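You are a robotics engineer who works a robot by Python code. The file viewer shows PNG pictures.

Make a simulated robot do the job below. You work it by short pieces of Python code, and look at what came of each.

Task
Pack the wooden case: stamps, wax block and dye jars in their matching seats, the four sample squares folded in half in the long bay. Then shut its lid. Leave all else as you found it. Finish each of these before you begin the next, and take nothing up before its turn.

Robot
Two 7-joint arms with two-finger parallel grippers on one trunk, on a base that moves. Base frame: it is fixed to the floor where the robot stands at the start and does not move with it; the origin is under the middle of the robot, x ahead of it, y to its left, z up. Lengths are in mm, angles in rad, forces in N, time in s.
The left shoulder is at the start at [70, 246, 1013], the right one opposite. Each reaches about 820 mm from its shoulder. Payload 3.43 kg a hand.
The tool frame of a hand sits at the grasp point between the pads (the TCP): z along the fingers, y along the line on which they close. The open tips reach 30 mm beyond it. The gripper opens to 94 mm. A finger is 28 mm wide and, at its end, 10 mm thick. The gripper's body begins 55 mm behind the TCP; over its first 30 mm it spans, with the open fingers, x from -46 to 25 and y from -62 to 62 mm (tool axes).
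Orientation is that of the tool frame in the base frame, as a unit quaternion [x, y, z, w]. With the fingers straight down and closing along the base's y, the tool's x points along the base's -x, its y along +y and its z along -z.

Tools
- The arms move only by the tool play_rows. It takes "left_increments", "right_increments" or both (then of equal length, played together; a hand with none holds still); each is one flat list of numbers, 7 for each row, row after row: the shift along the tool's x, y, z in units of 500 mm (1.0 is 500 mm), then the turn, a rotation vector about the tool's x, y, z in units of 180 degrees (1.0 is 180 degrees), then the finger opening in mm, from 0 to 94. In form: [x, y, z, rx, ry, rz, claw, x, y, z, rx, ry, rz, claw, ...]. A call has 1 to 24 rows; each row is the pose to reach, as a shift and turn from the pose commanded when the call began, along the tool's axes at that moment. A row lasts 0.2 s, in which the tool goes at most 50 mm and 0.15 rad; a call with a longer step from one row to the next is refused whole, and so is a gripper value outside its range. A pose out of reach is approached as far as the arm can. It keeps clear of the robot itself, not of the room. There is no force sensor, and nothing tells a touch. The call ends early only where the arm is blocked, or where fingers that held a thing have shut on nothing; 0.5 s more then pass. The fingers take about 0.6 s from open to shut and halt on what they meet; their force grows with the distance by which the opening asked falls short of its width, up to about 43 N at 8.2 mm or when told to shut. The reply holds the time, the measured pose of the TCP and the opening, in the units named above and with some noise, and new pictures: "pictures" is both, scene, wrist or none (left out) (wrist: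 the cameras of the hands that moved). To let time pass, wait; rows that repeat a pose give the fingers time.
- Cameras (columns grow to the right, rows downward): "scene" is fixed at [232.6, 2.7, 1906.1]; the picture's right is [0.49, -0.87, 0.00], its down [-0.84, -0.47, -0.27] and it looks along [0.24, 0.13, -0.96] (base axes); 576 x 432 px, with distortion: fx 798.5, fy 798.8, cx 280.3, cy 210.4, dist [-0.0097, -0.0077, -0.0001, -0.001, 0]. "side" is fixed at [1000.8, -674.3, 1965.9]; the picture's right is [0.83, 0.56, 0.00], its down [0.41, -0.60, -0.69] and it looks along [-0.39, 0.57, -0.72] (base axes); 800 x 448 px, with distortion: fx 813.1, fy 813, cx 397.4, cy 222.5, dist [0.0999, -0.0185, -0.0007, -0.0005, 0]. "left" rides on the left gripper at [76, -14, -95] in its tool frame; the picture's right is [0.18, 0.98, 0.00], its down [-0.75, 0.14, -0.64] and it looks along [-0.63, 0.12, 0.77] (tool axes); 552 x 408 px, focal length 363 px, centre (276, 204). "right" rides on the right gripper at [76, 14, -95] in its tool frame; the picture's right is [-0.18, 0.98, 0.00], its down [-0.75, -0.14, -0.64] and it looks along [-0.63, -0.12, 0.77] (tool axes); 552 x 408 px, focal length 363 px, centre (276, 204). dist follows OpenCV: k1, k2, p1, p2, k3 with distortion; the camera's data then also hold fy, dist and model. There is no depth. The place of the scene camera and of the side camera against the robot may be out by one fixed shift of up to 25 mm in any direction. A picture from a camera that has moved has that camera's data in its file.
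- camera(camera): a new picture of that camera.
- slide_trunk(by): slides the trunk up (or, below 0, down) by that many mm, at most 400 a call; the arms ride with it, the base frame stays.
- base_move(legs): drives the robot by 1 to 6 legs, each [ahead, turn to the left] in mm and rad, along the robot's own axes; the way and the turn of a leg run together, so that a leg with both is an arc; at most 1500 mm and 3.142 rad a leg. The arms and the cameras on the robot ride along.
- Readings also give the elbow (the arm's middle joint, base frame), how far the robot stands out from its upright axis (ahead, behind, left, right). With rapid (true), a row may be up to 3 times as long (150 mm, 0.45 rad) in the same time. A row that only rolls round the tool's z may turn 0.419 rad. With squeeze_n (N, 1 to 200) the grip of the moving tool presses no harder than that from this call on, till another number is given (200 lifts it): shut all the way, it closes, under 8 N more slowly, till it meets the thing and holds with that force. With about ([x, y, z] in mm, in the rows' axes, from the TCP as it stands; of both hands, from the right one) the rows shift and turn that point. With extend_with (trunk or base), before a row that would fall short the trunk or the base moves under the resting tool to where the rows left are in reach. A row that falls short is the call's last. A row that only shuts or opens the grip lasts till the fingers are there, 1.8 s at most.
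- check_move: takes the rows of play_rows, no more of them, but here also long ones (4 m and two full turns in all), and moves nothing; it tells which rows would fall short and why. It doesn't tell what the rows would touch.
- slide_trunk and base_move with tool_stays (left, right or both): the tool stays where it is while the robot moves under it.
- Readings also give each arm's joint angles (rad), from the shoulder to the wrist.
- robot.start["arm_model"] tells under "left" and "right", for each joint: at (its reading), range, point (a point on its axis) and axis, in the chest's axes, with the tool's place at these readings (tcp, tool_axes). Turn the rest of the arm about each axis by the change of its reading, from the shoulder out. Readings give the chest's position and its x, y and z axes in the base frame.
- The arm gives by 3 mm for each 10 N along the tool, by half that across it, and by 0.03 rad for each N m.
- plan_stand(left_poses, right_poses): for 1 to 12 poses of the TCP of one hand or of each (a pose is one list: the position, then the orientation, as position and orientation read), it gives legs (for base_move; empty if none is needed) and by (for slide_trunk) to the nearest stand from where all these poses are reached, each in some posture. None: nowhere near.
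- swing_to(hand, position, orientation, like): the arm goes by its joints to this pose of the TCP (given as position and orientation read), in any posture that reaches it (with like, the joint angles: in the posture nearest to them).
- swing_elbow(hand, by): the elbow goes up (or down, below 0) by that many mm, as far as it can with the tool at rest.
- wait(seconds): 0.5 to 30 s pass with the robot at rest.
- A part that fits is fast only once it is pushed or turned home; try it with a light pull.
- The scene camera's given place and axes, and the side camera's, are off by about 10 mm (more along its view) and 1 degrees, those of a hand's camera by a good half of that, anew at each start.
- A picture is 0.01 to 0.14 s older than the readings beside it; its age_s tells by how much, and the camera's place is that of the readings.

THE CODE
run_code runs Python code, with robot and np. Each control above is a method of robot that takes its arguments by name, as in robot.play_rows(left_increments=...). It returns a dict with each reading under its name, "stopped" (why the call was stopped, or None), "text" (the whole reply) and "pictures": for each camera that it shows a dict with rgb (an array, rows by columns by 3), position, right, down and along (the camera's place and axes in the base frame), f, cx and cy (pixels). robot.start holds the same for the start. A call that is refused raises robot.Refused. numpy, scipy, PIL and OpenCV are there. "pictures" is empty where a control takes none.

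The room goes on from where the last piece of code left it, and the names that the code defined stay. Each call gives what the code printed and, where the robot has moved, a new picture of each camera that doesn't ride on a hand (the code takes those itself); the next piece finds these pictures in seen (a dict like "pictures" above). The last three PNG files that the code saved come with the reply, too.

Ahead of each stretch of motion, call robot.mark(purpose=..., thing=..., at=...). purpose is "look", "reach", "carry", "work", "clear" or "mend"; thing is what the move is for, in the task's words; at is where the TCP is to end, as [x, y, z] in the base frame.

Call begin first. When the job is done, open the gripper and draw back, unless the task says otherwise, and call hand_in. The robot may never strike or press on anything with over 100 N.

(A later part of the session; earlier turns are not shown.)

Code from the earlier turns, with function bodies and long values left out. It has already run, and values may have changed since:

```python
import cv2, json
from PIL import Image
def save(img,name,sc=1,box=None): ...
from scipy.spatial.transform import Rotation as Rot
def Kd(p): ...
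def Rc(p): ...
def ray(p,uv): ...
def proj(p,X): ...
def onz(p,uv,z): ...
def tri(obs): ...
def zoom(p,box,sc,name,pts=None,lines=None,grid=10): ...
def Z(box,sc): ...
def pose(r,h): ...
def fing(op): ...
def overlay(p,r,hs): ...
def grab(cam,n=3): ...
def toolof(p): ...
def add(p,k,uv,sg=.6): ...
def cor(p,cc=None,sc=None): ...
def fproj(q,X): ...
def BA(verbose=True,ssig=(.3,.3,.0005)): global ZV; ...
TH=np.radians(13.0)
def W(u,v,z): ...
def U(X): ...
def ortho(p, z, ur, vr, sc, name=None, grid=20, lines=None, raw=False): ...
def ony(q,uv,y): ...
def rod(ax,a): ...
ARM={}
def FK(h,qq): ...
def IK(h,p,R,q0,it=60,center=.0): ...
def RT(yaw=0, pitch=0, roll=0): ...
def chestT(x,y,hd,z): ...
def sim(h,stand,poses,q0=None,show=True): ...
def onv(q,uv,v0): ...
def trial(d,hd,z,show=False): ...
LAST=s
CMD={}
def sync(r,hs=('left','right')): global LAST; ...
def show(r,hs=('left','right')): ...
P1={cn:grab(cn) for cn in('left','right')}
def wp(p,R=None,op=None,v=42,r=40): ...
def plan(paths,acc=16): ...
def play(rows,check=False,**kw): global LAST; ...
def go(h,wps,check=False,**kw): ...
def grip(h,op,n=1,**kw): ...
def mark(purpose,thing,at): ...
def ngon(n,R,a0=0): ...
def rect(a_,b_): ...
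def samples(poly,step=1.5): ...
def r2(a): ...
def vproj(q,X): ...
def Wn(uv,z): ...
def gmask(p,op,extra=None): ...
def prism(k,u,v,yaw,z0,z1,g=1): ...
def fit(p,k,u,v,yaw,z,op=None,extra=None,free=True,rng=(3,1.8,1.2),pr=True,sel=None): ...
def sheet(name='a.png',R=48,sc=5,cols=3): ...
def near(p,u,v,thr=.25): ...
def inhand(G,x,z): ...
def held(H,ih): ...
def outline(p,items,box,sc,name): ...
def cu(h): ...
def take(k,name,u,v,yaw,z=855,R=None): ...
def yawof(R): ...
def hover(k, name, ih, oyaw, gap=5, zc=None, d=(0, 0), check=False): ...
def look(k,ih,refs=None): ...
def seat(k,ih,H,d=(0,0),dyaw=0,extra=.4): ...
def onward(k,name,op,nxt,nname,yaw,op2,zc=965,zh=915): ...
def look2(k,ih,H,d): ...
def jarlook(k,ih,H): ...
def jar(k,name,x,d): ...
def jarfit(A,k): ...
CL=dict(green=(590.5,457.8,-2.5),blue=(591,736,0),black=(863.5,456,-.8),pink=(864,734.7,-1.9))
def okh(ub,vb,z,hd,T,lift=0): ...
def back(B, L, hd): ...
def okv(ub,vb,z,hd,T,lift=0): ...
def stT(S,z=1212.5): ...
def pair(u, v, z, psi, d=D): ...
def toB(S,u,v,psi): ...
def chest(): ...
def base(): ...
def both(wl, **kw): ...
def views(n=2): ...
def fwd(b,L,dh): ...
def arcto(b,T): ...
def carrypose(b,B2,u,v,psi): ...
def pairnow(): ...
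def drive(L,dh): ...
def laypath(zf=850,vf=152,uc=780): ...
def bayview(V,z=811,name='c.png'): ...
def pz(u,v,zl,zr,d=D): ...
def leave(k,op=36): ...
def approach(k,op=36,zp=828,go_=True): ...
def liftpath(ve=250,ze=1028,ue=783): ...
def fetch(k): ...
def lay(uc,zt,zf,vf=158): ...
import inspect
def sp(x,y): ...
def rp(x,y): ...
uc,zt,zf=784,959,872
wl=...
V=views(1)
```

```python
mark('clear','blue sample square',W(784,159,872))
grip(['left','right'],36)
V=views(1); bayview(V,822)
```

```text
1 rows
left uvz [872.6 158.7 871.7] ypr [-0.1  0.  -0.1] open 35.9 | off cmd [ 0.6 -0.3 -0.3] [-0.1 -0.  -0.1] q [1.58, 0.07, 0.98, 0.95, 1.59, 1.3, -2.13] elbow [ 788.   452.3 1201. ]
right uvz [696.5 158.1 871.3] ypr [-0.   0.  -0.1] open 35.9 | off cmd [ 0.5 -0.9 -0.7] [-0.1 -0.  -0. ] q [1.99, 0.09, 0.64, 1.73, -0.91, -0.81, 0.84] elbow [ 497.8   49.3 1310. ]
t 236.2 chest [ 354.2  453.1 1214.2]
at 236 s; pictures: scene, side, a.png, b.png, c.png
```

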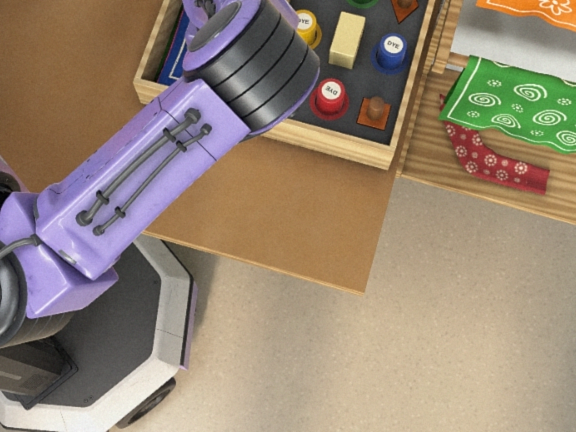

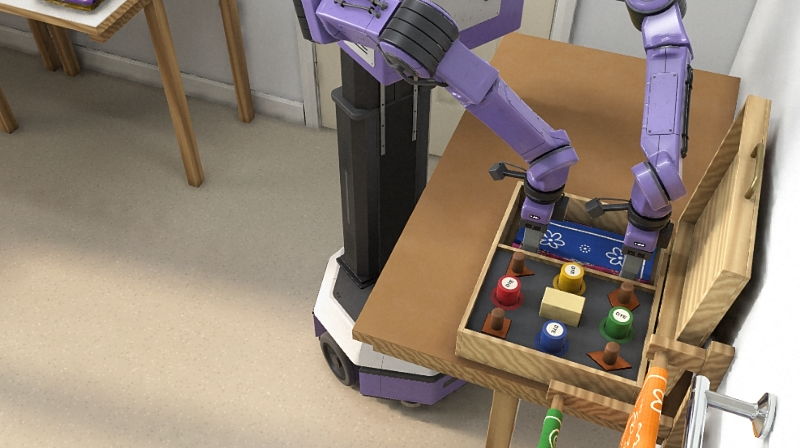

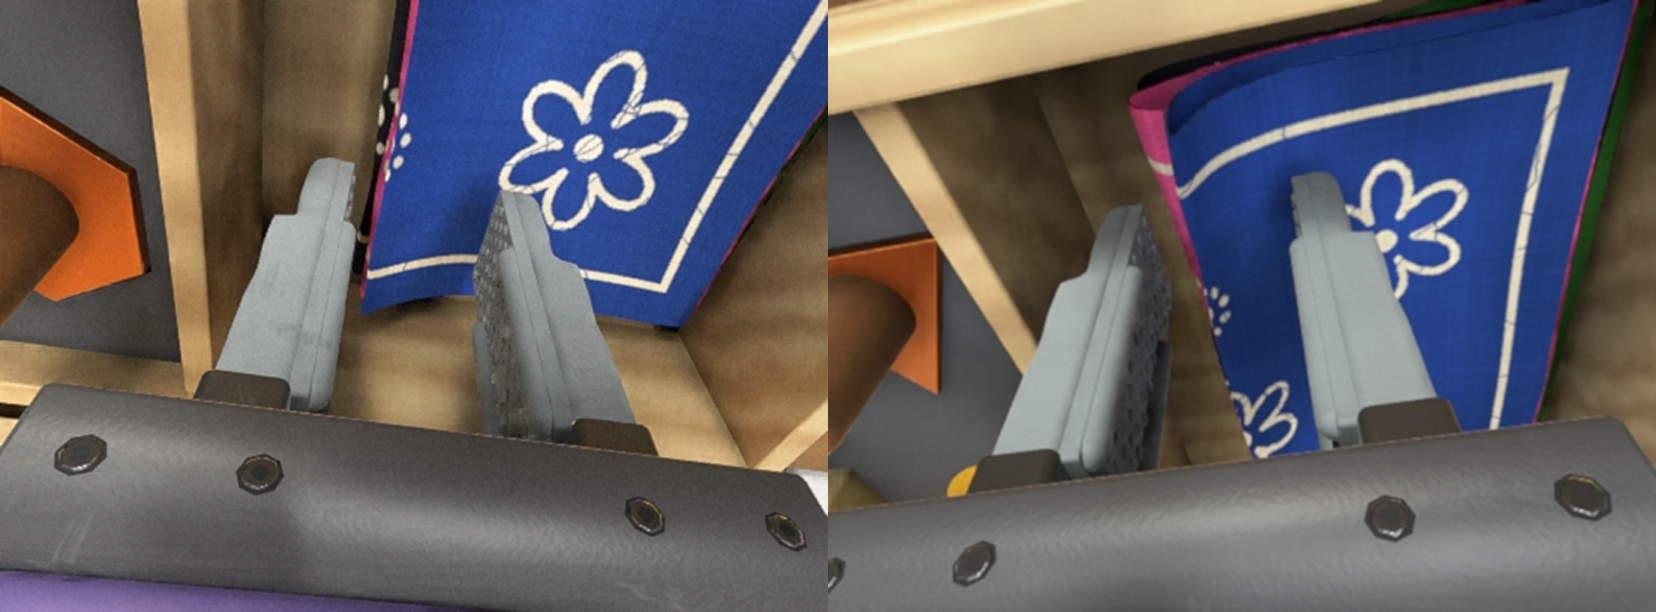

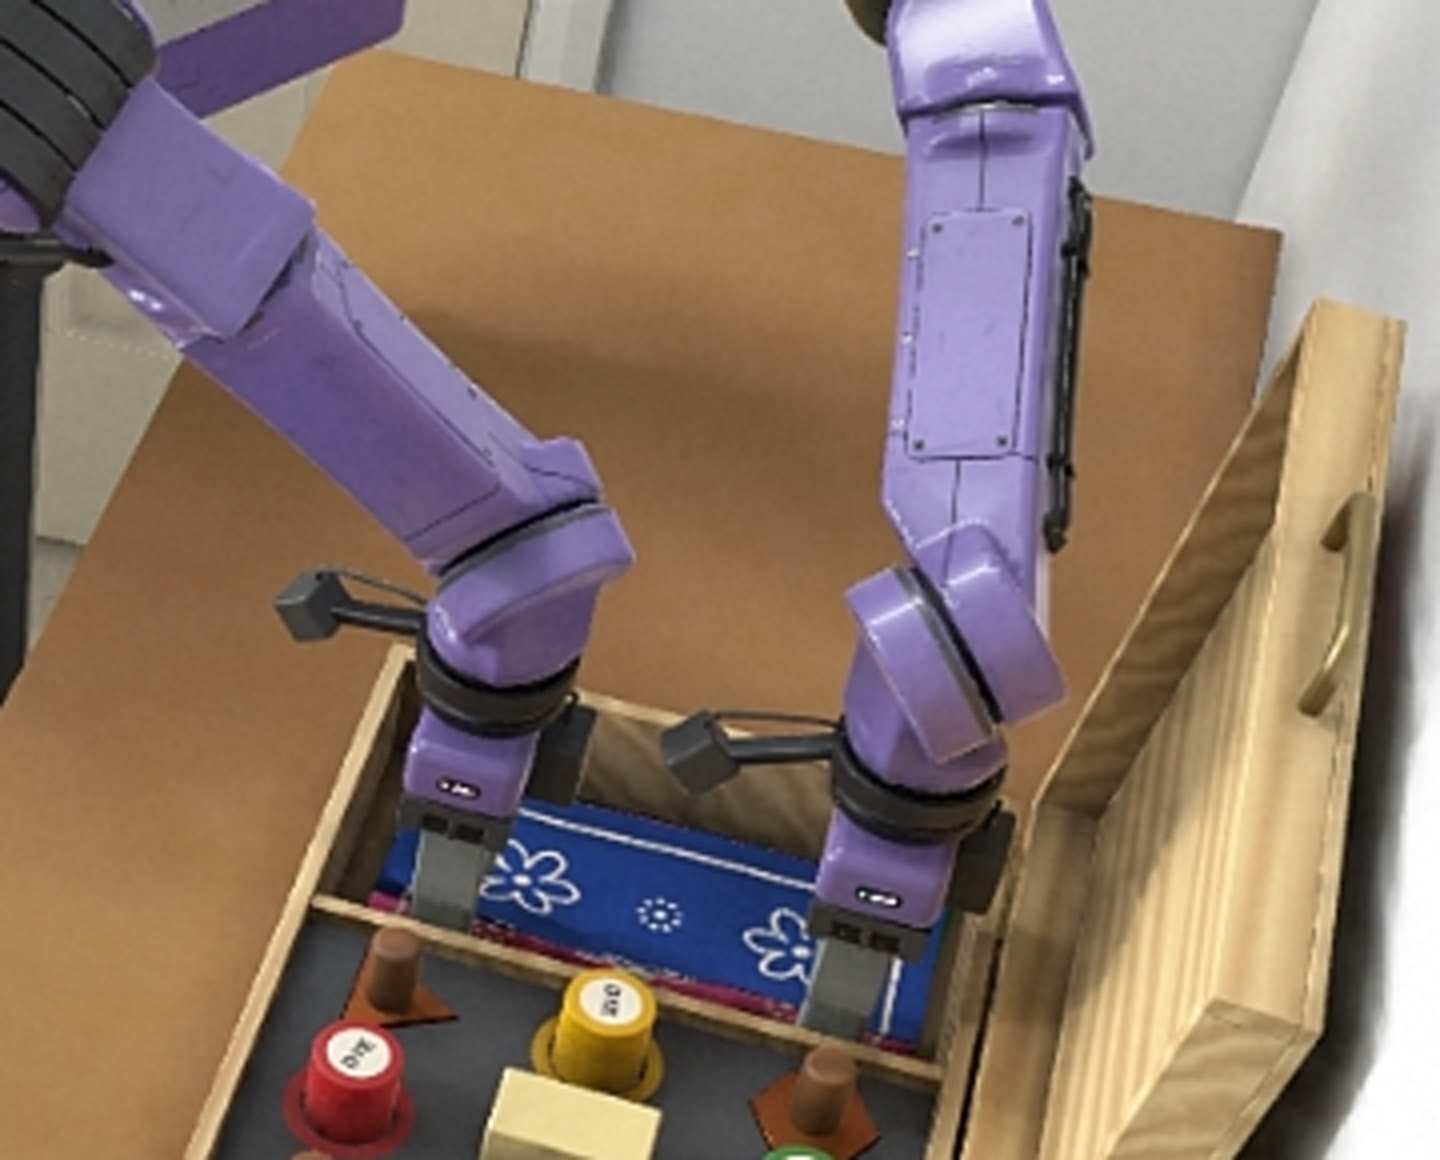

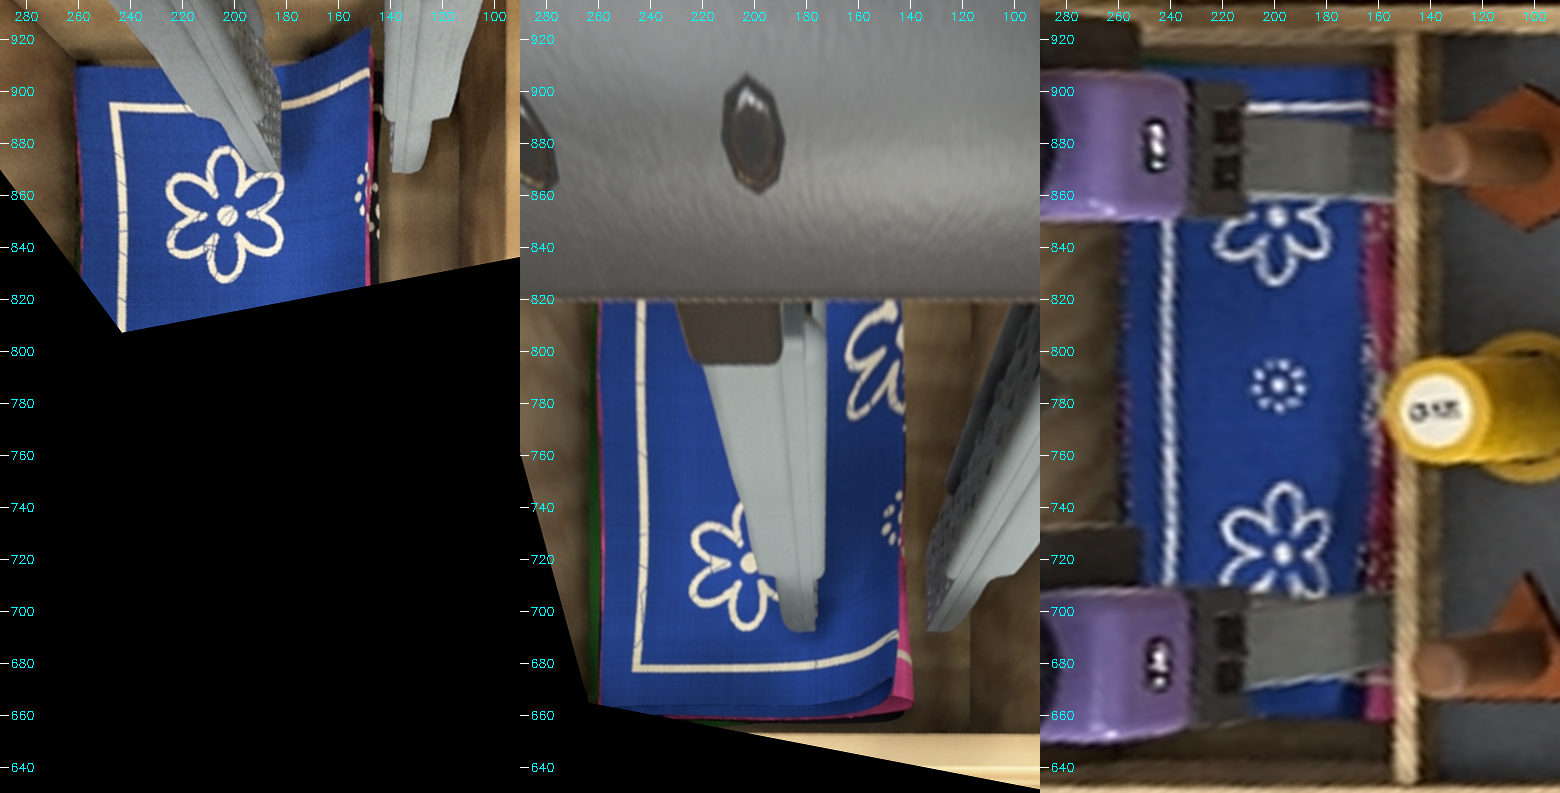

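```python
S8=grab('side',8)
zoom(S8,(700,80,800,300),6,'a.png',grid=10)
zoom(S8,(735,130,780,210),14,'b.png',grid=5)
Image.fromarray(cv2.resize(P1['right']['rgb'],None,fx=2,fy=2,interpolation=cv2.INTER_CUBIC)).save('c.png')
print(U(S8['position']),U(P1['right']['position']))
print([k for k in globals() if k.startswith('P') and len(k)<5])
for h in('left','right'): print([ (np.round(j['range'],2).tolist()) for j in robot.start['arm_model'][h]['joints']] if 'joints' in robot.start['arm_model'][h] else robot.start['arm_model'][h].keys())
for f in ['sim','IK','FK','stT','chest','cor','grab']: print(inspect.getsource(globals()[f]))
```

```text
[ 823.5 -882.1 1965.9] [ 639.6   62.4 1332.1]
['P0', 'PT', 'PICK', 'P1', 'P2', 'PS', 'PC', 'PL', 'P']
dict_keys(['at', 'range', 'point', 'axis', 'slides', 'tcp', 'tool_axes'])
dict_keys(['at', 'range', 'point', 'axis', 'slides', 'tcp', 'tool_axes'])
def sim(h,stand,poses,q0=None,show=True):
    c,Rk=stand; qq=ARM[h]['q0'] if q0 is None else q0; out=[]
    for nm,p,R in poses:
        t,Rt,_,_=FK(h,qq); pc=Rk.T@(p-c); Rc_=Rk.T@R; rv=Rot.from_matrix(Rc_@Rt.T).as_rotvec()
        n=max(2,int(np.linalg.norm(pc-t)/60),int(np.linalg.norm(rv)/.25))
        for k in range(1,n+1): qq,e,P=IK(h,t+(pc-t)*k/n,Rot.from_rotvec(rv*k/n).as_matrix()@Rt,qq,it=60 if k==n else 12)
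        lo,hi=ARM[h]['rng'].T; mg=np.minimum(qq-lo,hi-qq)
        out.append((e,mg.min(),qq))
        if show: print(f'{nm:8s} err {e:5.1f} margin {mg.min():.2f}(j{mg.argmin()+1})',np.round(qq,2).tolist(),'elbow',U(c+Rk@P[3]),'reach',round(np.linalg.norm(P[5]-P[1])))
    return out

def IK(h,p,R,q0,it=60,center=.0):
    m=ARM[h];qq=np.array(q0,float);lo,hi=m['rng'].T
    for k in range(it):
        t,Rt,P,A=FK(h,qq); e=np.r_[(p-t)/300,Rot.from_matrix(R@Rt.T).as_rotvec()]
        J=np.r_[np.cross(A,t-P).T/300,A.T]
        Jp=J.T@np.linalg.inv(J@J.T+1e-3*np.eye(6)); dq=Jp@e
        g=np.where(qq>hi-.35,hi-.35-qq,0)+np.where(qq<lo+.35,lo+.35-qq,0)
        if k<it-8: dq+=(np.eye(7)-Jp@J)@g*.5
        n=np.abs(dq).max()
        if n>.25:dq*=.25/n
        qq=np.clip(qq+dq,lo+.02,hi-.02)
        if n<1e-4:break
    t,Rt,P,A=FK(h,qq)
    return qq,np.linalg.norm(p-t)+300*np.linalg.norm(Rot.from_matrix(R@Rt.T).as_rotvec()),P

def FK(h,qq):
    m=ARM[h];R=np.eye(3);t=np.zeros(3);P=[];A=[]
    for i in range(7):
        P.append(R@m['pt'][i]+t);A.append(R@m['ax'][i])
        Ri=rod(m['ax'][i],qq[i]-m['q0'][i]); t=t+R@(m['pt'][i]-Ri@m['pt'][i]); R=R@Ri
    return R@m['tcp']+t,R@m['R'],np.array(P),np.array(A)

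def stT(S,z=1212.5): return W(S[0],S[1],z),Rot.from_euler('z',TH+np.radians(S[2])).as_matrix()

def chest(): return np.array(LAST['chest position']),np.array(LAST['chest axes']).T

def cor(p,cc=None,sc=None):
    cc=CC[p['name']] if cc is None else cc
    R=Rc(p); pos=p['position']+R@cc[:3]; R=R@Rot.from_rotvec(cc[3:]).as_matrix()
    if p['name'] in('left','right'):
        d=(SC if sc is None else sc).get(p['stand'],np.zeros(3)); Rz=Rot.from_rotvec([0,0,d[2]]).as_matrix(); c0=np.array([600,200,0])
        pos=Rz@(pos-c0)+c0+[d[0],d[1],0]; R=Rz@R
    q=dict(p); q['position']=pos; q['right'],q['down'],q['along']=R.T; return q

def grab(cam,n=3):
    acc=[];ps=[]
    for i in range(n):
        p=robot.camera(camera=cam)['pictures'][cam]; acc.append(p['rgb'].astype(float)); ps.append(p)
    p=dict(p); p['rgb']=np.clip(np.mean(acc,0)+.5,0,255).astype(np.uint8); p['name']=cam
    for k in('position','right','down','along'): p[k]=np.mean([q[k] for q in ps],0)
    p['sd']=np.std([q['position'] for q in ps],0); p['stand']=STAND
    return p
at 236 s; pictures: a.png, b.png, c.png
```

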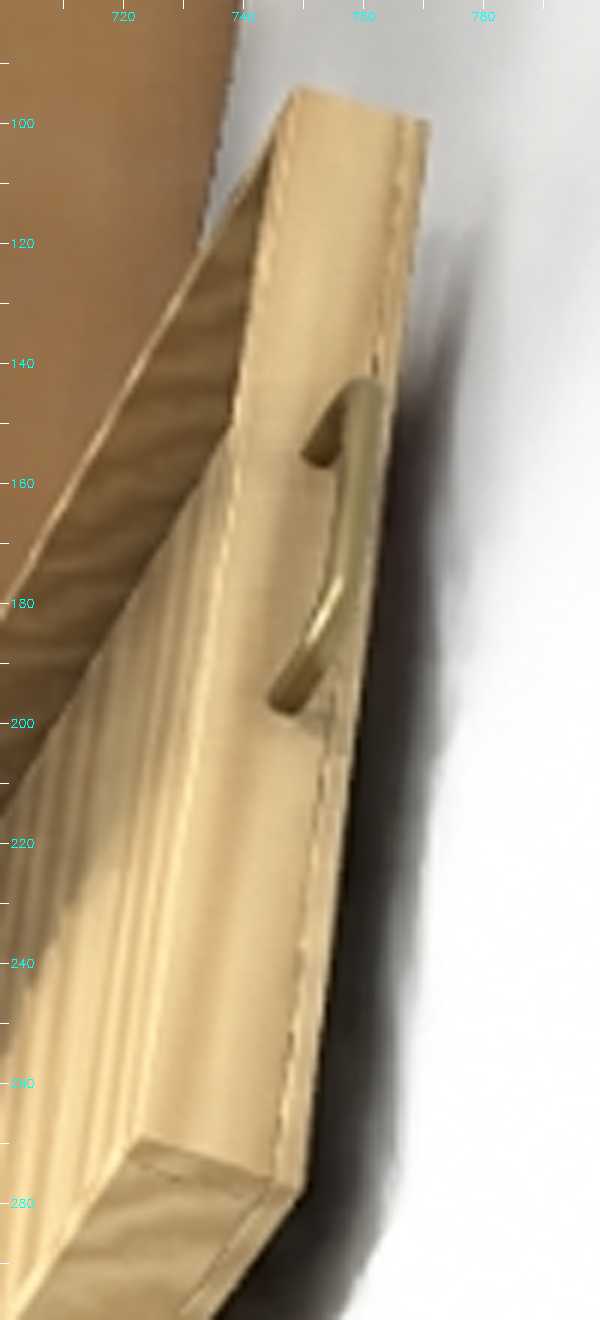

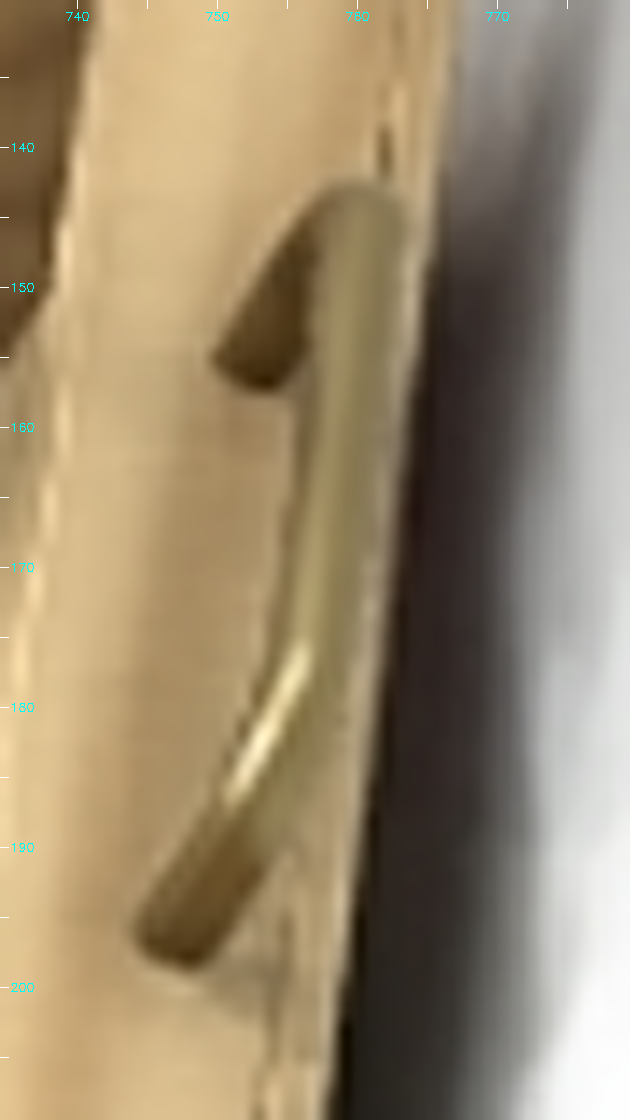

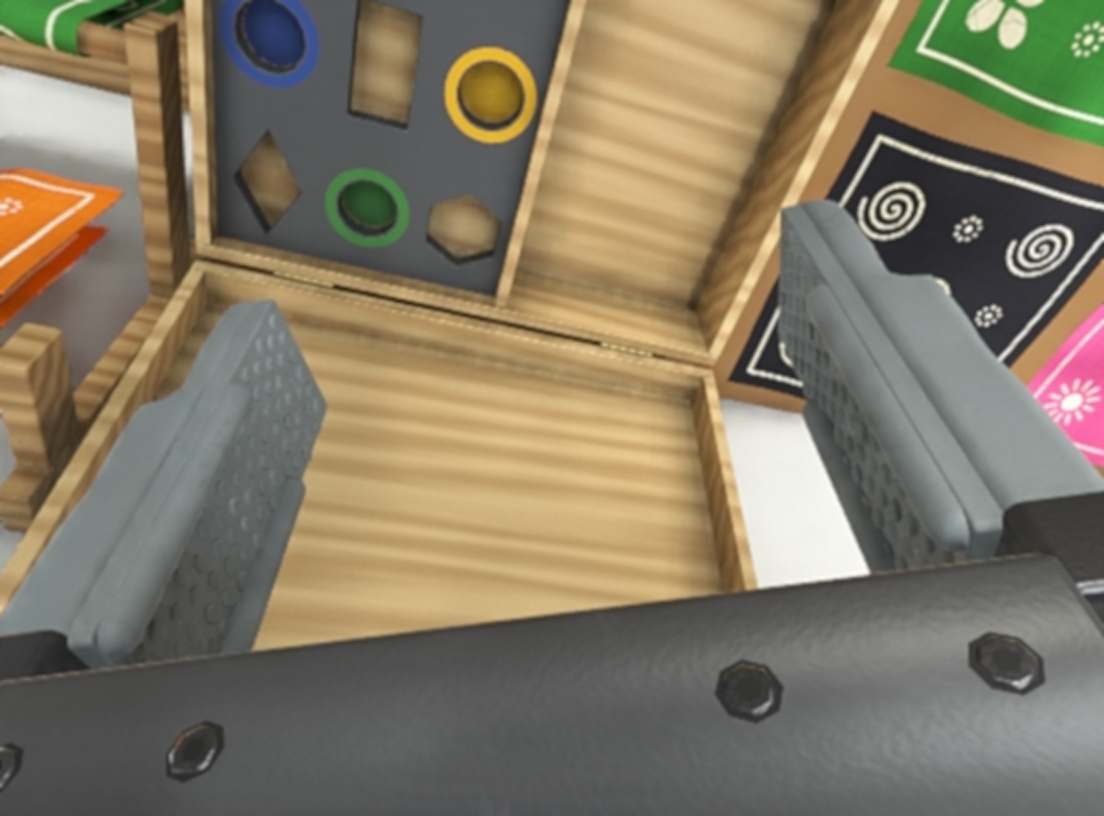

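```python
s=cor(S8)
for nm,uv,v0 in [('rim far',(749.3,93.7),279),('back far',(771,99.5),279),('rim near',(722.5,269),-104),('back near',(750.3,277.5),-104)]:
    print(nm,np.round(onv(s,uv,v0),1))
for z in (1160,1165,1170):
    print(z,'feet',np.round(U(onz(s,[(753,155),(747.2,196.2)],z)),1).tolist())
for uv in [(758.3,160),(758,163),(757.7,166),(757.3,170)]:
    print(uv,np.round(onv(s,uv,87),1))
# case rim corners in side
zoom(S8,(620,190,740,400),5,'a.png',grid=10)
zoom(seen['scene'],(360,0,480,180),6,'b.png',grid=10)
print(ARM['right']['rng'],ARM['left']['rng'])
```

```text
rim far [[ 963.3  279.  1168.2]]
back far [[ 995.4  279.  1165.5]]
rim near [[ 962.1 -104.  1168.9]]
back near [[ 995.2 -104.  1166.8]]
1160 feet [[982.0, 143.8, 1160.0], [981.5, 52.7, 1160.0]]
1165 feet [[980.9, 137.4, 1165.0], [980.5, 46.8, 1165.0]]
1170 feet [[979.9, 130.9, 1170.0], [979.4, 40.9, 1170.0]]
(758.3, 160) [[ 981.4   87.  1197.8]]
(758, 163) [[ 982.6   87.  1192.7]]
(757.7, 166) [[ 983.9   87.  1187.5]]
(757.3, 170) [[ 985.5   87.  1180.6]]
[[-1.2  3. ]
 [-0.4  2.6]
 [-2.6  2.6]
 [ 0.   2.5]
 [-2.9  2.9]
 [-2.9  2.9]
 [-3.   3. ]] [[-1.2  3. ]
 [-0.4  2.6]
 [-2.6  2.6]
 [ 0.   2.5]
 [-2.9  2.9]
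 [-2.9  2.9]
 [-3.   3. ]]
at 236 s; pictures: a.png, b.png
```

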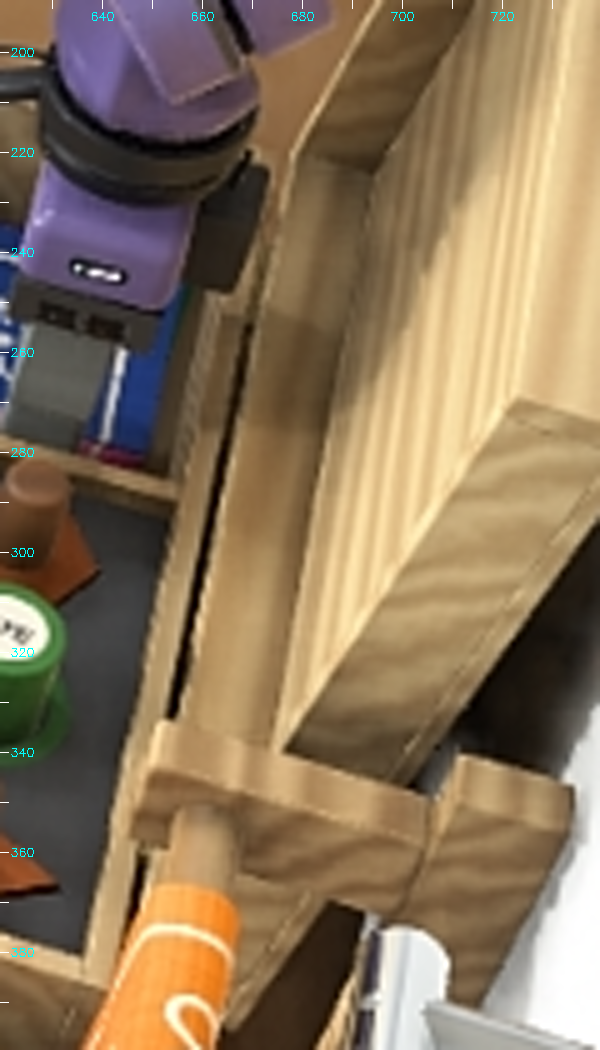

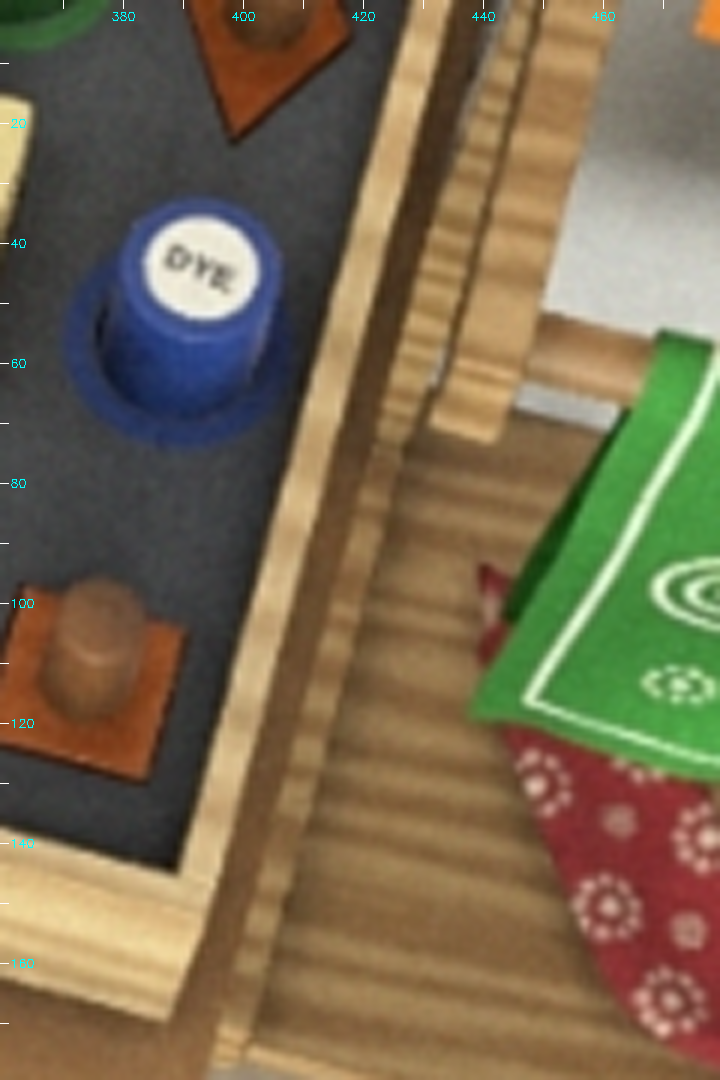

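```python
RZ=Rot.from_euler('z',TH).as_matrix()
def RL(phi,side=1,lean=0):
    f=np.radians(phi); z=np.array([np.sin(f),0,-np.cos(f)]); x=np.array([0,-side,0.]); y=np.cross(z,x)
    return RZ@np.c_[x,y,z]@Rot.from_euler('y',-lean*side,degrees=True).as_matrix()
HG=np.array([931.,873.]); BAR=np.array([983.,1191.5]); VB=89
def bar(a,HG_=None,BAR_=None):
    H=HG if HG_ is None else HG_; B=BAR if BAR_ is None else BAR_
    return H+r2(a)@(B-H)
def lidpose(a,phi,side=1,lean=0,b=11):
    R=RL(phi,side,lean); B=bar(a); return W(B[0],VB,B[1])-R[:,2]*(30-b),R
print(bar(96),np.round(RZ.T@RL(30,1,15),2))
q0=np.array(LAST['right_joints']) if 'right_joints' in LAST else None
print([k for k in LAST.keys()])
```

```text
[608.8 891.4] [[ 0.1 -0.9  0.5]
 [-1.   0.   0.3]
 [-0.2 -0.5 -0.8]]
['stopped', 'text', 't', 'left_position', 'left_orientation', 'left_opening', 'left_joint angles', 'left_elbow', 'right_position', 'right_orientation', 'right_opening', 'right_joint angles', 'right_elbow', "left joints allow a turn about the tool's z of", "right joints allow a turn about the tool's z of", 'trunk travel left (down, up)', 'robot x, y, heading', 'stands out', 'chest position', 'chest axes', 'pictures']
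at 236 s; pictures: none, as the robot has not moved
```

```python
qR=np.array(LAST['right_joint angles']); qL=np.array(LAST['left_joint angles'])
print(LAST['trunk travel left (down, up)'])
def phis(a,p0,pm,p1): return np.interp(a,[0,55,75,96],[p0,p0,pm,p1])
for side,lean,ph in [(1,0,(36,36,48)),(1,10,(36,36,48)),(-1,0,(36,36,48))]:
    print('side',side,'lean',lean)
    poses=[('up',W(696,159,1000),RT(0)),('pre',lidpose(0,ph[0],side,lean)[0]-RL(ph[0],side,lean)[:,2]*70,RL(ph[0],side,lean))]
    poses+=[(f'a{a}',)+lidpose(a,phis(a,*ph),side,lean) for a in (0,20,40,55,65,75,85,96)]
    sim('right',chest(),poses,qR)
```

```text
[-794.0, 46.0]
side 1 lean 0
up       err   0.0 margin 0.63(j2) [2.26, 0.23, 0.77, 1.85, -0.65, -1.07, 0.82] elbow [ 445.2   40.9 1379.4] reach 425
pre      err   0.0 margin 0.50(j2) [2.03, 0.1, 1.38, 0.85, -0.86, -1.36, -1.01] elbow [ 493.6   63.1 1338.5] reach 593
a0       err   0.0 margin 0.33(j2) [1.89, -0.07, 1.39, 0.58, -0.91, -1.3, -1.15] elbow [ 530.3   98.2 1298.7] reach 615
a20      err   0.0 margin 0.83(j2) [2.08, 0.42, 1.29, 1.44, -1.03, -1.17, -0.82] elbow [ 425.9   -3.9 1342.2] reach 509
a40      err   0.0 margin 0.57(j4) [2.19, 0.76, 1.19, 1.95, -1.2, -1.1, -0.64] elbow [ 336.7  -46.6 1337.7] reach 402
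a55      err   0.0 margin 0.28(j4) [2.19, 0.97, 1.1, 2.23, -1.39, -1.06, -0.55] elbow [ 281.9  -64.9 1310.9] reach 330
a65      err   0.1 margin 0.14(j4) [2.14, 1.1, 1.02, 2.37, -1.58, -1.03, -0.5] elbow [ 253.3  -71.8 1285.3] reach 293
a75      err   0.1 margin 0.06(j4) [2.05, 1.19, 0.93, 2.45, -1.81, -0.98, -0.46] elbow [ 233.4  -75.  1259. ] reach 271
a85      err   0.1 margin 0.02(j4) [1.86, 1.29, 0.85, 2.49, -2.3, -0.84, -0.35] elbow [ 209.5  -73.8 1224.7] reach 260
a96      err   0.0 margin 0.10(j5) [0.88, 1.35, 1.56, 2.41, -2.77, -0.73, -0.33] elbow [ 179.   -58.9 1155.8] reach 283
side 1 lean 10
up       err   0.0 margin 0.63(j2) [2.26, 0.23, 0.77, 1.85, -0.65, -1.07, 0.82] elbow [ 445.2   40.9 1379.4] reach 425
pre      err   0.0 margin 0.51(j2) [1.95, 0.11, 1.48, 0.71, -0.71, -1.42, -1.2] elbow [ 499.4   57.8 1320.7] reach 606
a0       err   0.0 margin 0.28(j2) [1.83, -0.12, 1.5, 0.37, -0.74, -1.39, -1.35] elbow [ 539.5  110.9 1285. ] reach 624
a20      err   0.0 margin 0.87(j2) [1.99, 0.47, 1.39, 1.38, -0.89, -1.18, -1.01] elbow [ 423.8  -17.6 1318.8] reach 520
a40      err   0.0 margin 0.62(j4) [2.06, 0.83, 1.31, 1.89, -1.04, -1.08, -0.87] elbow [ 329.1  -60.5 1308.4] reach 415
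a55      err   0.0 margin 0.34(j4) [2.04, 1.06, 1.23, 2.17, -1.22, -1.02, -0.83] elbow [ 268.3  -73.8 1280.2] reach 346
a65      err   0.0 margin 0.21(j4) [1.99, 1.19, 1.16, 2.3, -1.38, -0.96, -0.82] elbow [ 235.1  -75.6 1256.8] reach 311
a75      err   0.1 margin 0.14(j4) [1.9, 1.29, 1.08, 2.38, -1.57, -0.88, -0.83] elbow [ 211.2  -73.6 1235.1] reach 291
a85      err   0.1 margin 0.10(j4) [1.74, 1.38, 0.99, 2.41, -1.98, -0.65, -0.81] elbow [ 186.   -67.5 1211.4] reach 281
a96      err   0.0 margin 0.18(j4) [1.24, 1.39, 1.23, 2.33, -2.54, -0.42, -0.63] elbow [ 178.5  -62.7 1179. ] reach 303
side -1 lean 0
up       err   0.0 margin 0.63(j2) [2.26, 0.23, 0.77, 1.85, -0.65, -1.07, 0.82] elbow [ 445.2   40.9 1379.4] reach 425
pre      err   0.0 margin 0.34(j2) [2.3, -0.06, 0.72, 0.85, -0.16, -1.11, 1.84] elbow [ 485.1  112.1 1390.5] reach 593
a0       err   0.0 margin 0.27(j2) [2.03, -0.13, 0.94, 0.58, -0.44, -1.16, 1.87] elbow [ 527.4  114.  1323.1] reach 615
a20      err   0.0 margin 0.56(j1) [2.41, 0.25, 0.81, 1.44, -0.6, -0.84, 2.03] elbow [ 418.7   53.6 1413.6] reach 509
a40      err   0.0 margin 0.35(j1) [2.62, 0.49, 0.69, 1.95, -0.88, -0.66, 2.21] elbow [ 333.4   25.3 1431.9] reach 402
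a55      err   0.0 margin 0.28(j4) [2.62, 0.73, 0.64, 2.23, -1.29, -0.67, 2.48] elbow [ 286.4  -14.4 1399.7] reach 330
a65      err   0.1 margin 0.14(j4) [2.62, 0.81, 0.53, 2.37, -1.58, -0.63, 2.65] elbow [ 270.1  -27.  1383.8] reach 293
a75      err   0.0 margin 0.06(j4) [2.24, 1.12, 0.74, 2.45, -1.83, -0.89, 2.72] elbow [ 240.5  -70.1 1287. ] reach 271
a85      err   0.0 margin 0.02(j4) [1.6, 1.33, 1.11, 2.49, -2.26, -0.9, 2.73] elbow [ 200.2  -71.5 1204.1] reach 260
a96      err   0.0 margin 0.11(j4) [0.4, 1.33, 2.05, 2.41, -2.69, -0.76, 2.66] elbow [ 163.3  -46.4 1132.2] reach 283
at 236 s; pictures: none, as the robot has not moved
```

```python
b0=base(); print(b0)
for hd,side,lean,ph in [(-66,1,0,(32,48,58)),(-74,1,0,(32,48,58)),(-70,-1,0,(32,48,58))]:
    print('heading',hd,'side',side,'lean',lean)
    St=stT((b0[0],b0[1],hd),1214)
    poses=[('up',W(760,180,1100),RT(hd+34+30*side)),('pre',lidpose(0,ph[0],side,lean)[0]-RL(ph[0],side,lean)[:,2]*70,RL(ph[0],side,lean))]
    poses+=[(f'a{a}',)+lidpose(a,np.interp(a,[0,96],[ph[0],ph[2]]),side,lean) for a in (0,20,40,55,65,75,85,96)]
    sim('left',St,poses,qL)
```

```text
[354.2 453.1 -33.8]
heading -66 side 1 lean 0
up       err   0.0 margin 0.37(j4) [2.54, 1.08, 0.74, 2.14, 1.43, 1.7, -1.69] elbow [ 874.6  493.  1329.5] reach 353
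pre      err   0.0 margin 0.41(j1) [2.56, 0.69, 0.73, 1.45, 1.07, 1.97, -0.64] elbow [ 822.   423.2 1399.3] reach 508
a0       err   0.0 margin 0.51(j1) [2.46, 0.78, 0.72, 1.47, 1.03, 1.83, -0.56] elbow [ 843.6  423.5 1371. ] reach 504
a20      err   0.0 margin 0.44(j1) [2.53, 0.67, 0.77, 1.75, 0.99, 1.96, -0.29] elbow [ 820.1  413.3 1397.7] reach 446
a40      err   0.0 margin 0.52(j1) [2.44, 0.47, 0.87, 1.91, 0.98, 2.05, 0.0] elbow [ 785.5  364.5 1407.4] reach 411
a55      err   0.0 margin 0.58(j4) [2.31, 0.28, 0.93, 1.93, 0.96, 2.09, 0.22] elbow [ 749.7  309.5 1393.2] reach 406
a65      err   0.0 margin 0.54(j2) [2.2, 0.14, 0.94, 1.9, 0.93, 2.11, 0.35] elbow [ 721.5  272.  1370.3] reach 414
a75      err   0.0 margin 0.40(j2) [2.07, -0.0, 0.92, 1.82, 0.89, 2.12, 0.46] elbow [ 691.7  239.6 1337.2] reach 431
a85      err   0.0 margin 0.33(j2) [1.86, -0.07, 0.92, 1.72, 0.68, 2.26, 0.45] elbow [ 680.9  215.1 1277.7] reach 454
a96      err   0.0 margin 0.30(j2) [1.58, -0.1, 0.94, 1.56, 0.34, 2.45, 0.34] elbow [ 675.6  206.9 1200.4] reach 486
heading -74 side 1 lean 0
up       err   0.0 margin 0.25(j4) [2.62, 1.43, 0.74, 2.26, 1.12, 2.03, -1.92] elbow [ 896.5  484.7 1255.5] reach 321
pre      err   0.0 margin 0.40(j1) [2.57, 1.02, 0.89, 1.6, 0.62, 2.32, -0.81] elbow [ 865.3  413.6 1348. ] reach 479
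a0       err   0.0 margin 0.52(j1) [2.45, 1.13, 0.9, 1.62, 0.6, 2.17, -0.73] elbow [ 881.2  420.2 1314.6] reach 475
a20      err   0.0 margin 0.49(j1) [2.48, 1.01, 0.92, 1.9, 0.56, 2.35, -0.51] elbow [ 867.2  400.9 1339.8] reach 414
a40      err   0.0 margin 0.41(j6) [2.34, 0.79, 1.01, 2.05, 0.56, 2.45, -0.2] elbow [ 838.4  342.1 1355.8] reach 376
a55      err   0.0 margin 0.36(j6) [2.16, 0.58, 1.07, 2.07, 0.54, 2.5, 0.03] elbow [ 803.4  279.9 1344.6] reach 371
a65      err   0.0 margin 0.35(j6) [2.04, 0.43, 1.06, 2.03, 0.51, 2.51, 0.17] elbow [ 773.5  239.8 1324.3] reach 380
a75      err   0.0 margin 0.35(j6) [1.91, 0.29, 1.03, 1.96, 0.47, 2.51, 0.29] elbow [ 742.1  206.9 1293.4] reach 399
a85      err   0.0 margin 0.36(j6) [1.77, 0.17, 0.99, 1.85, 0.42, 2.51, 0.37] elbow [ 712.8  184.5 1254. ] reach 424
a96      err   0.0 margin 0.39(j6) [1.6, 0.06, 0.92, 1.7, 0.36, 2.48, 0.43] elbow [ 685.   172.8 1205.9] reach 458
heading -70 side -1 lean 0
up       err   0.1 margin 0.18(j7) [2.64, 1.22, 0.66, 2.21, 1.33, 1.81, -2.82] elbow [ 885.3  491.1 1304.6] reach 337
pre      err 210.1 margin 0.02(j7) [2.84, 0.49, 0.24, 1.53, 1.55, 1.63, -2.98] elbow [ 767.8  417.3 1452.1] reach 493
a0       err 182.3 margin 0.02(j7) [2.76, 0.54, 0.16, 1.55, 1.56, 1.45, -2.98] elbow [ 785.8  406.6 1436.2] reach 489
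a20      err  94.2 margin 0.02(j7) [2.85, 0.38, 0.28, 1.83, 1.53, 1.5, -2.98] elbow [ 740.6  406.5 1465.6] reach 430
a40      err   2.5 margin 0.02(j7) [2.73, 0.3, 0.54, 1.98, 1.4, 1.67, -2.98] elbow [ 721.6  368.5 1462. ] reach 393
a55      err   0.0 margin 0.26(j7) [2.63, 0.07, 0.62, 2.0, 1.48, 1.63, -2.74] elbow [ 667.   318.7 1454.8] reach 389
a65      err   0.0 margin 0.35(j2) [2.49, -0.05, 0.68, 1.97, 1.44, 1.66, -2.6] elbow [ 643.6  279.2 1429.7] reach 397
a75      err   0.0 margin 0.34(j2) [2.23, -0.06, 0.77, 1.89, 1.18, 1.88, -2.53] elbow [ 656.7  232.9 1373.6] reach 415
a85      err   0.0 margin 0.34(j2) [1.95, -0.07, 0.83, 1.78, 0.88, 2.11, -2.55] elbow [ 664.7  200.1 1302.6] reach 439
a96      err   0.0 margin 0.32(j2) [1.67, -0.08, 0.85, 1.63, 0.56, 2.31, -2.63] elbow [ 665.1  186.2 1222.9] reach 472
at 236 s; pictures: none, as the robot has not moved
```

```python
def rowsfor(h,poses,op=22):
    p0,Rs=CMD[h]
    return np.array([np.r_[Rs.T@(p-p0)/500,Rot.from_matrix(Rs.T@R).as_rotvec()/np.pi,op] for p,R in poses])
def remap(p,R,hd):
    b=base(); c=W(b[0],b[1],0); Q=Rot.from_euler('z',b[2]-hd,degrees=True).as_matrix(); return Q@(p-c)+c,Q@R
def arcposes(ph,lean,b=11,side=1,As=(0,10,20,30,40,50,60,70,78,85,91,96)):
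    f=(lambda a:np.interp(a,[0,96],ph)) if len(ph)==2 else (lambda a:phis(a,*ph))
    P=[lidpose(a,f(a),side,lean,b) for a in As]; return [(P[0][0]-P[0][1][:,2]*70,P[0][1])]+P
park=(W(501,-8,1000),RT(0))
for hd,lean in [(-66,0),(-66,-20),(-62,-20)]:
    print('LEFT hd',hd,'lean',lean)
    P=[(W(872,159,1000),RT(0)),(W(830,420,1100),RT(30))]+[remap(p,R,hd) for p,R in arcposes((32,56),lean)]
    Pr=[(W(696,159,1000),RT(0))]+[park]*(len(P)-1)
    play({'left':rowsfor('left',P),'right':rowsfor('right',Pr)},check=True)
    o=sim('left',chest(),[(str(i),p,R) for i,(p,R) in enumerate(P)],qL,show=False); print(np.round([x[2] for x in o[2::3]],2))
for ph,lean in [((36,36,48),0),((38,32,42),0),((40,32,42),8)]:
    print('RIGHT',ph,lean)
    Pr=[(W(696,159,1000),RT(0))]+arcposes(ph,lean)
    P=[(W(872,159,1000),RT(0))]+[(W(800,520,1000),RT(0))]*(len(Pr)-1)
    play({'left':rowsfor('left',P),'right':rowsfor('right',Pr)},check=True)
```

```text
LEFT hd -66 lean 0
15 rows: every row is in reach
[[ 2.6  0.7  0.7  1.4  1.1  2.  -0.6]
 [ 2.5  0.7  0.8  1.8  1.   1.9 -0.3]
 [ 2.4  0.4  0.9  1.9  1.   2.1  0.1]
 [ 2.  -0.   0.9  1.8  0.9  2.1  0.5]
 [ 1.6 -0.1  0.9  1.6  0.4  2.4  0.4]]
LEFT hd -66 lean -20
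15 rows: every row is in reach
[[ 2.6  1.1  0.9  1.8  0.9  1.8 -0.5]
 [ 2.5  1.   0.9  2.   0.8  1.8 -0.2]
 [ 2.4  0.6  1.   2.2  0.7  1.9  0.3]
 [ 2.   0.1  0.9  2.1  0.5  2.1  0.7]
 [ 1.7 -0.1  0.8  1.9  0.3  2.2  0.6]]
LEFT hd -62 lean -20
15 rows: every row is in reach
[[ 2.6  1.   0.9  1.7  1.   1.6 -0.5]
 [ 2.5  0.8  0.9  2.   0.9  1.6 -0.1]
 [ 2.4  0.5  1.   2.2  0.8  1.8  0.4]
 [ 2.1 -0.   0.9  2.   0.7  1.9  0.7]
 [ 1.6 -0.1  0.9  1.8  0.1  2.3  0.5]]
RIGHT (36, 36, 48) 0
14 rows: every row is in reach
RIGHT (38, 32, 42) 0
14 rows: every row is in reach
RIGHT (40, 32, 42) 8
14 rows: every row is in reach
at 236 s; pictures: scene, side
```

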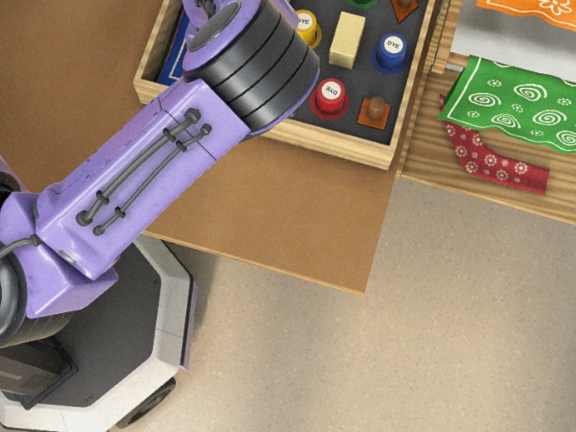

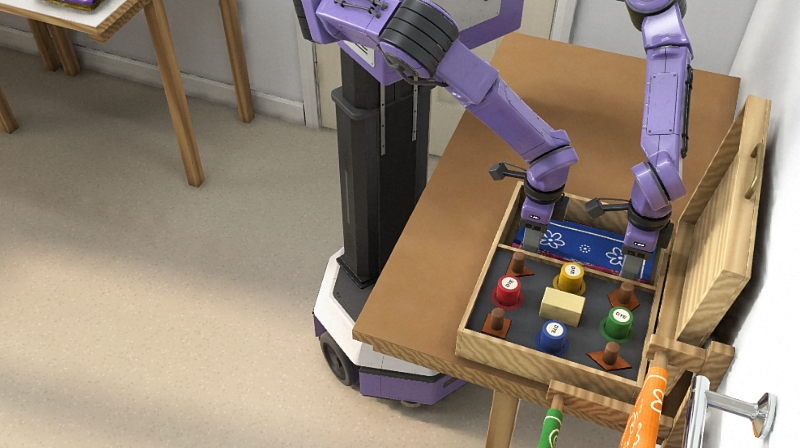

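```python
PH0=38; R0L=RL(PH0); pg,_=lidpose(0,PH0); zt_=R0L[:,2]
from scipy.spatial.transform import Slerp
sl=Slerp([0,1],Rot.from_matrix([RT(0),R0L]))
paths={'right':[wp(W(696,159,965),RT(0),None,30,45),wp(W(775,120,1190),sl(.62).as_matrix(),24,44,70),wp(pg-zt_*115,sl(.97).as_matrix(),24,42,40),wp(pg-zt_*50,R0L,24,25,0)],
       'left':[wp(W(872,159,965),RT(0),None),wp(W(850,390,985),RT(0),None),wp(W(850,430,985),RT(0),None),wp(W(850,432,985),RT(0),None)]}
rows=plan(paths); r=play(rows,check=True)
p0,Rs=CMD['right']; pl,Rl=CMD['left']
for a,b in zip(rows['right'],rows['left']): print(np.round(U(p0+Rs@a[:3]*500)),np.round(np.linalg.norm(a[3:6])*180),a[6],np.round(U(pl+Rl@b[:3]*500)))
```

```text
19 rows: every row is in reach
[696. 159. 880.] 0.0 36.0 [872. 159. 880.]
[696. 159. 904.] 0.0 36.0 [872. 159. 904.]
[696. 159. 934.] 0.0 36.0 [872. 160. 933.]
[699. 157. 964.] 2.0 24.0 [871. 168. 956.]
[708. 153. 998.] 9.0 24.0 [869. 193. 968.]
[ 718.  148. 1028.] 17.0 24.0 [866. 223. 971.]
[ 728.  143. 1058.] 24.0 24.0 [863. 254. 973.]
[ 739.  138. 1087.] 32.0 24.0 [860. 285. 976.]
[ 749.  133. 1117.] 40.0 24.0 [857. 315. 979.]
[ 760.  127. 1147.] 48.0 24.0 [854. 346. 981.]
[ 774.  122. 1176.] 56.0 24.0 [852. 372. 983.]
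[ 794.  116. 1202.] 64.0 24.0 [851. 391. 985.]
[ 819.  109. 1227.] 71.0 24.0 [850. 404. 985.]
[ 847.  102. 1251.] 79.0 24.0 [850. 413. 985.]
[ 875.   95. 1275.] 86.0 24.0 [850. 422. 985.]
[ 901.   91. 1283.] 92.0 24.0 [850. 428. 985.]
[ 922.   89. 1270.] 95.0 24.0 [850. 431. 985.]
[ 936.   89. 1252.] 96.0 24.0 [850. 432. 985.]
[ 941.   89. 1246.] 96.0 24.0 [850. 432. 985.]
at 236 s; pictures: scene, side
```

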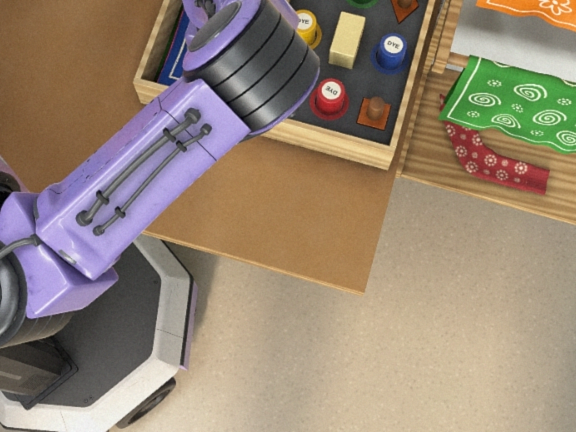

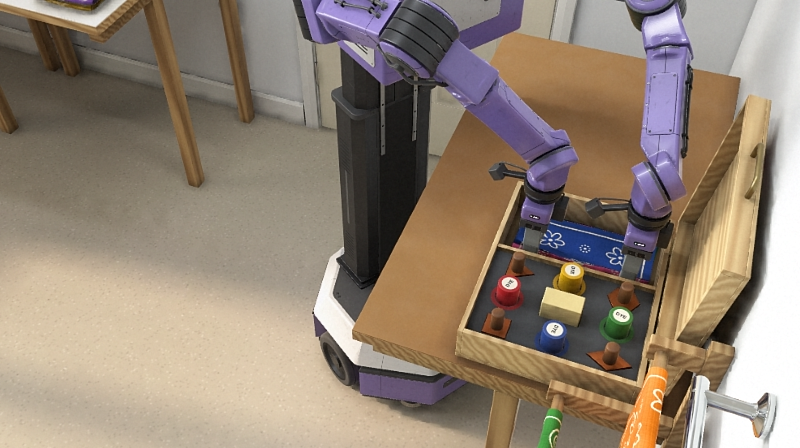

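```python
mark('reach','lid of the wooden case',pg)
play(rows)
V={h:grab(h,4) for h in('right','side','scene')}
Image.fromarray(cv2.resize(V['right']['rgb'],None,fx=2.4,fy=2.4,interpolation=cv2.INTER_CUBIC)).save('a.png')
zoom(V['side'],(440,20,800,400),3.2,'b.png',grid=0)
```

```text
19 rows
right uvz [ 940.6   88.  1246. ] ypr [ 89.9  -0.1 -37.8] open 23.9 | off cmd [ 0.1 -1.   0.1] [ 0.1  0.2 -0.1] q [2.02, 0.1, 1.32, 0.87, -0.87, -1.25, -1.04] elbow [ 494.5   61.3 1335. ]
left uvz [850.2 431.2 984.7] ypr [-0.1 -0.1 -0.1] open 35.9 | off cmd [ 0.2 -0.8 -0.3] [-0.1 -0.1 -0.1] q [2.27, 1.02, 0.66, 2.13, 1.34, 1.37, -2.03] elbow [ 799.3  737.1 1304. ]
t 240.4 chest [ 354.4  453.3 1214. ]
at 240 s; pictures: scene, side, a.png, b.png
```

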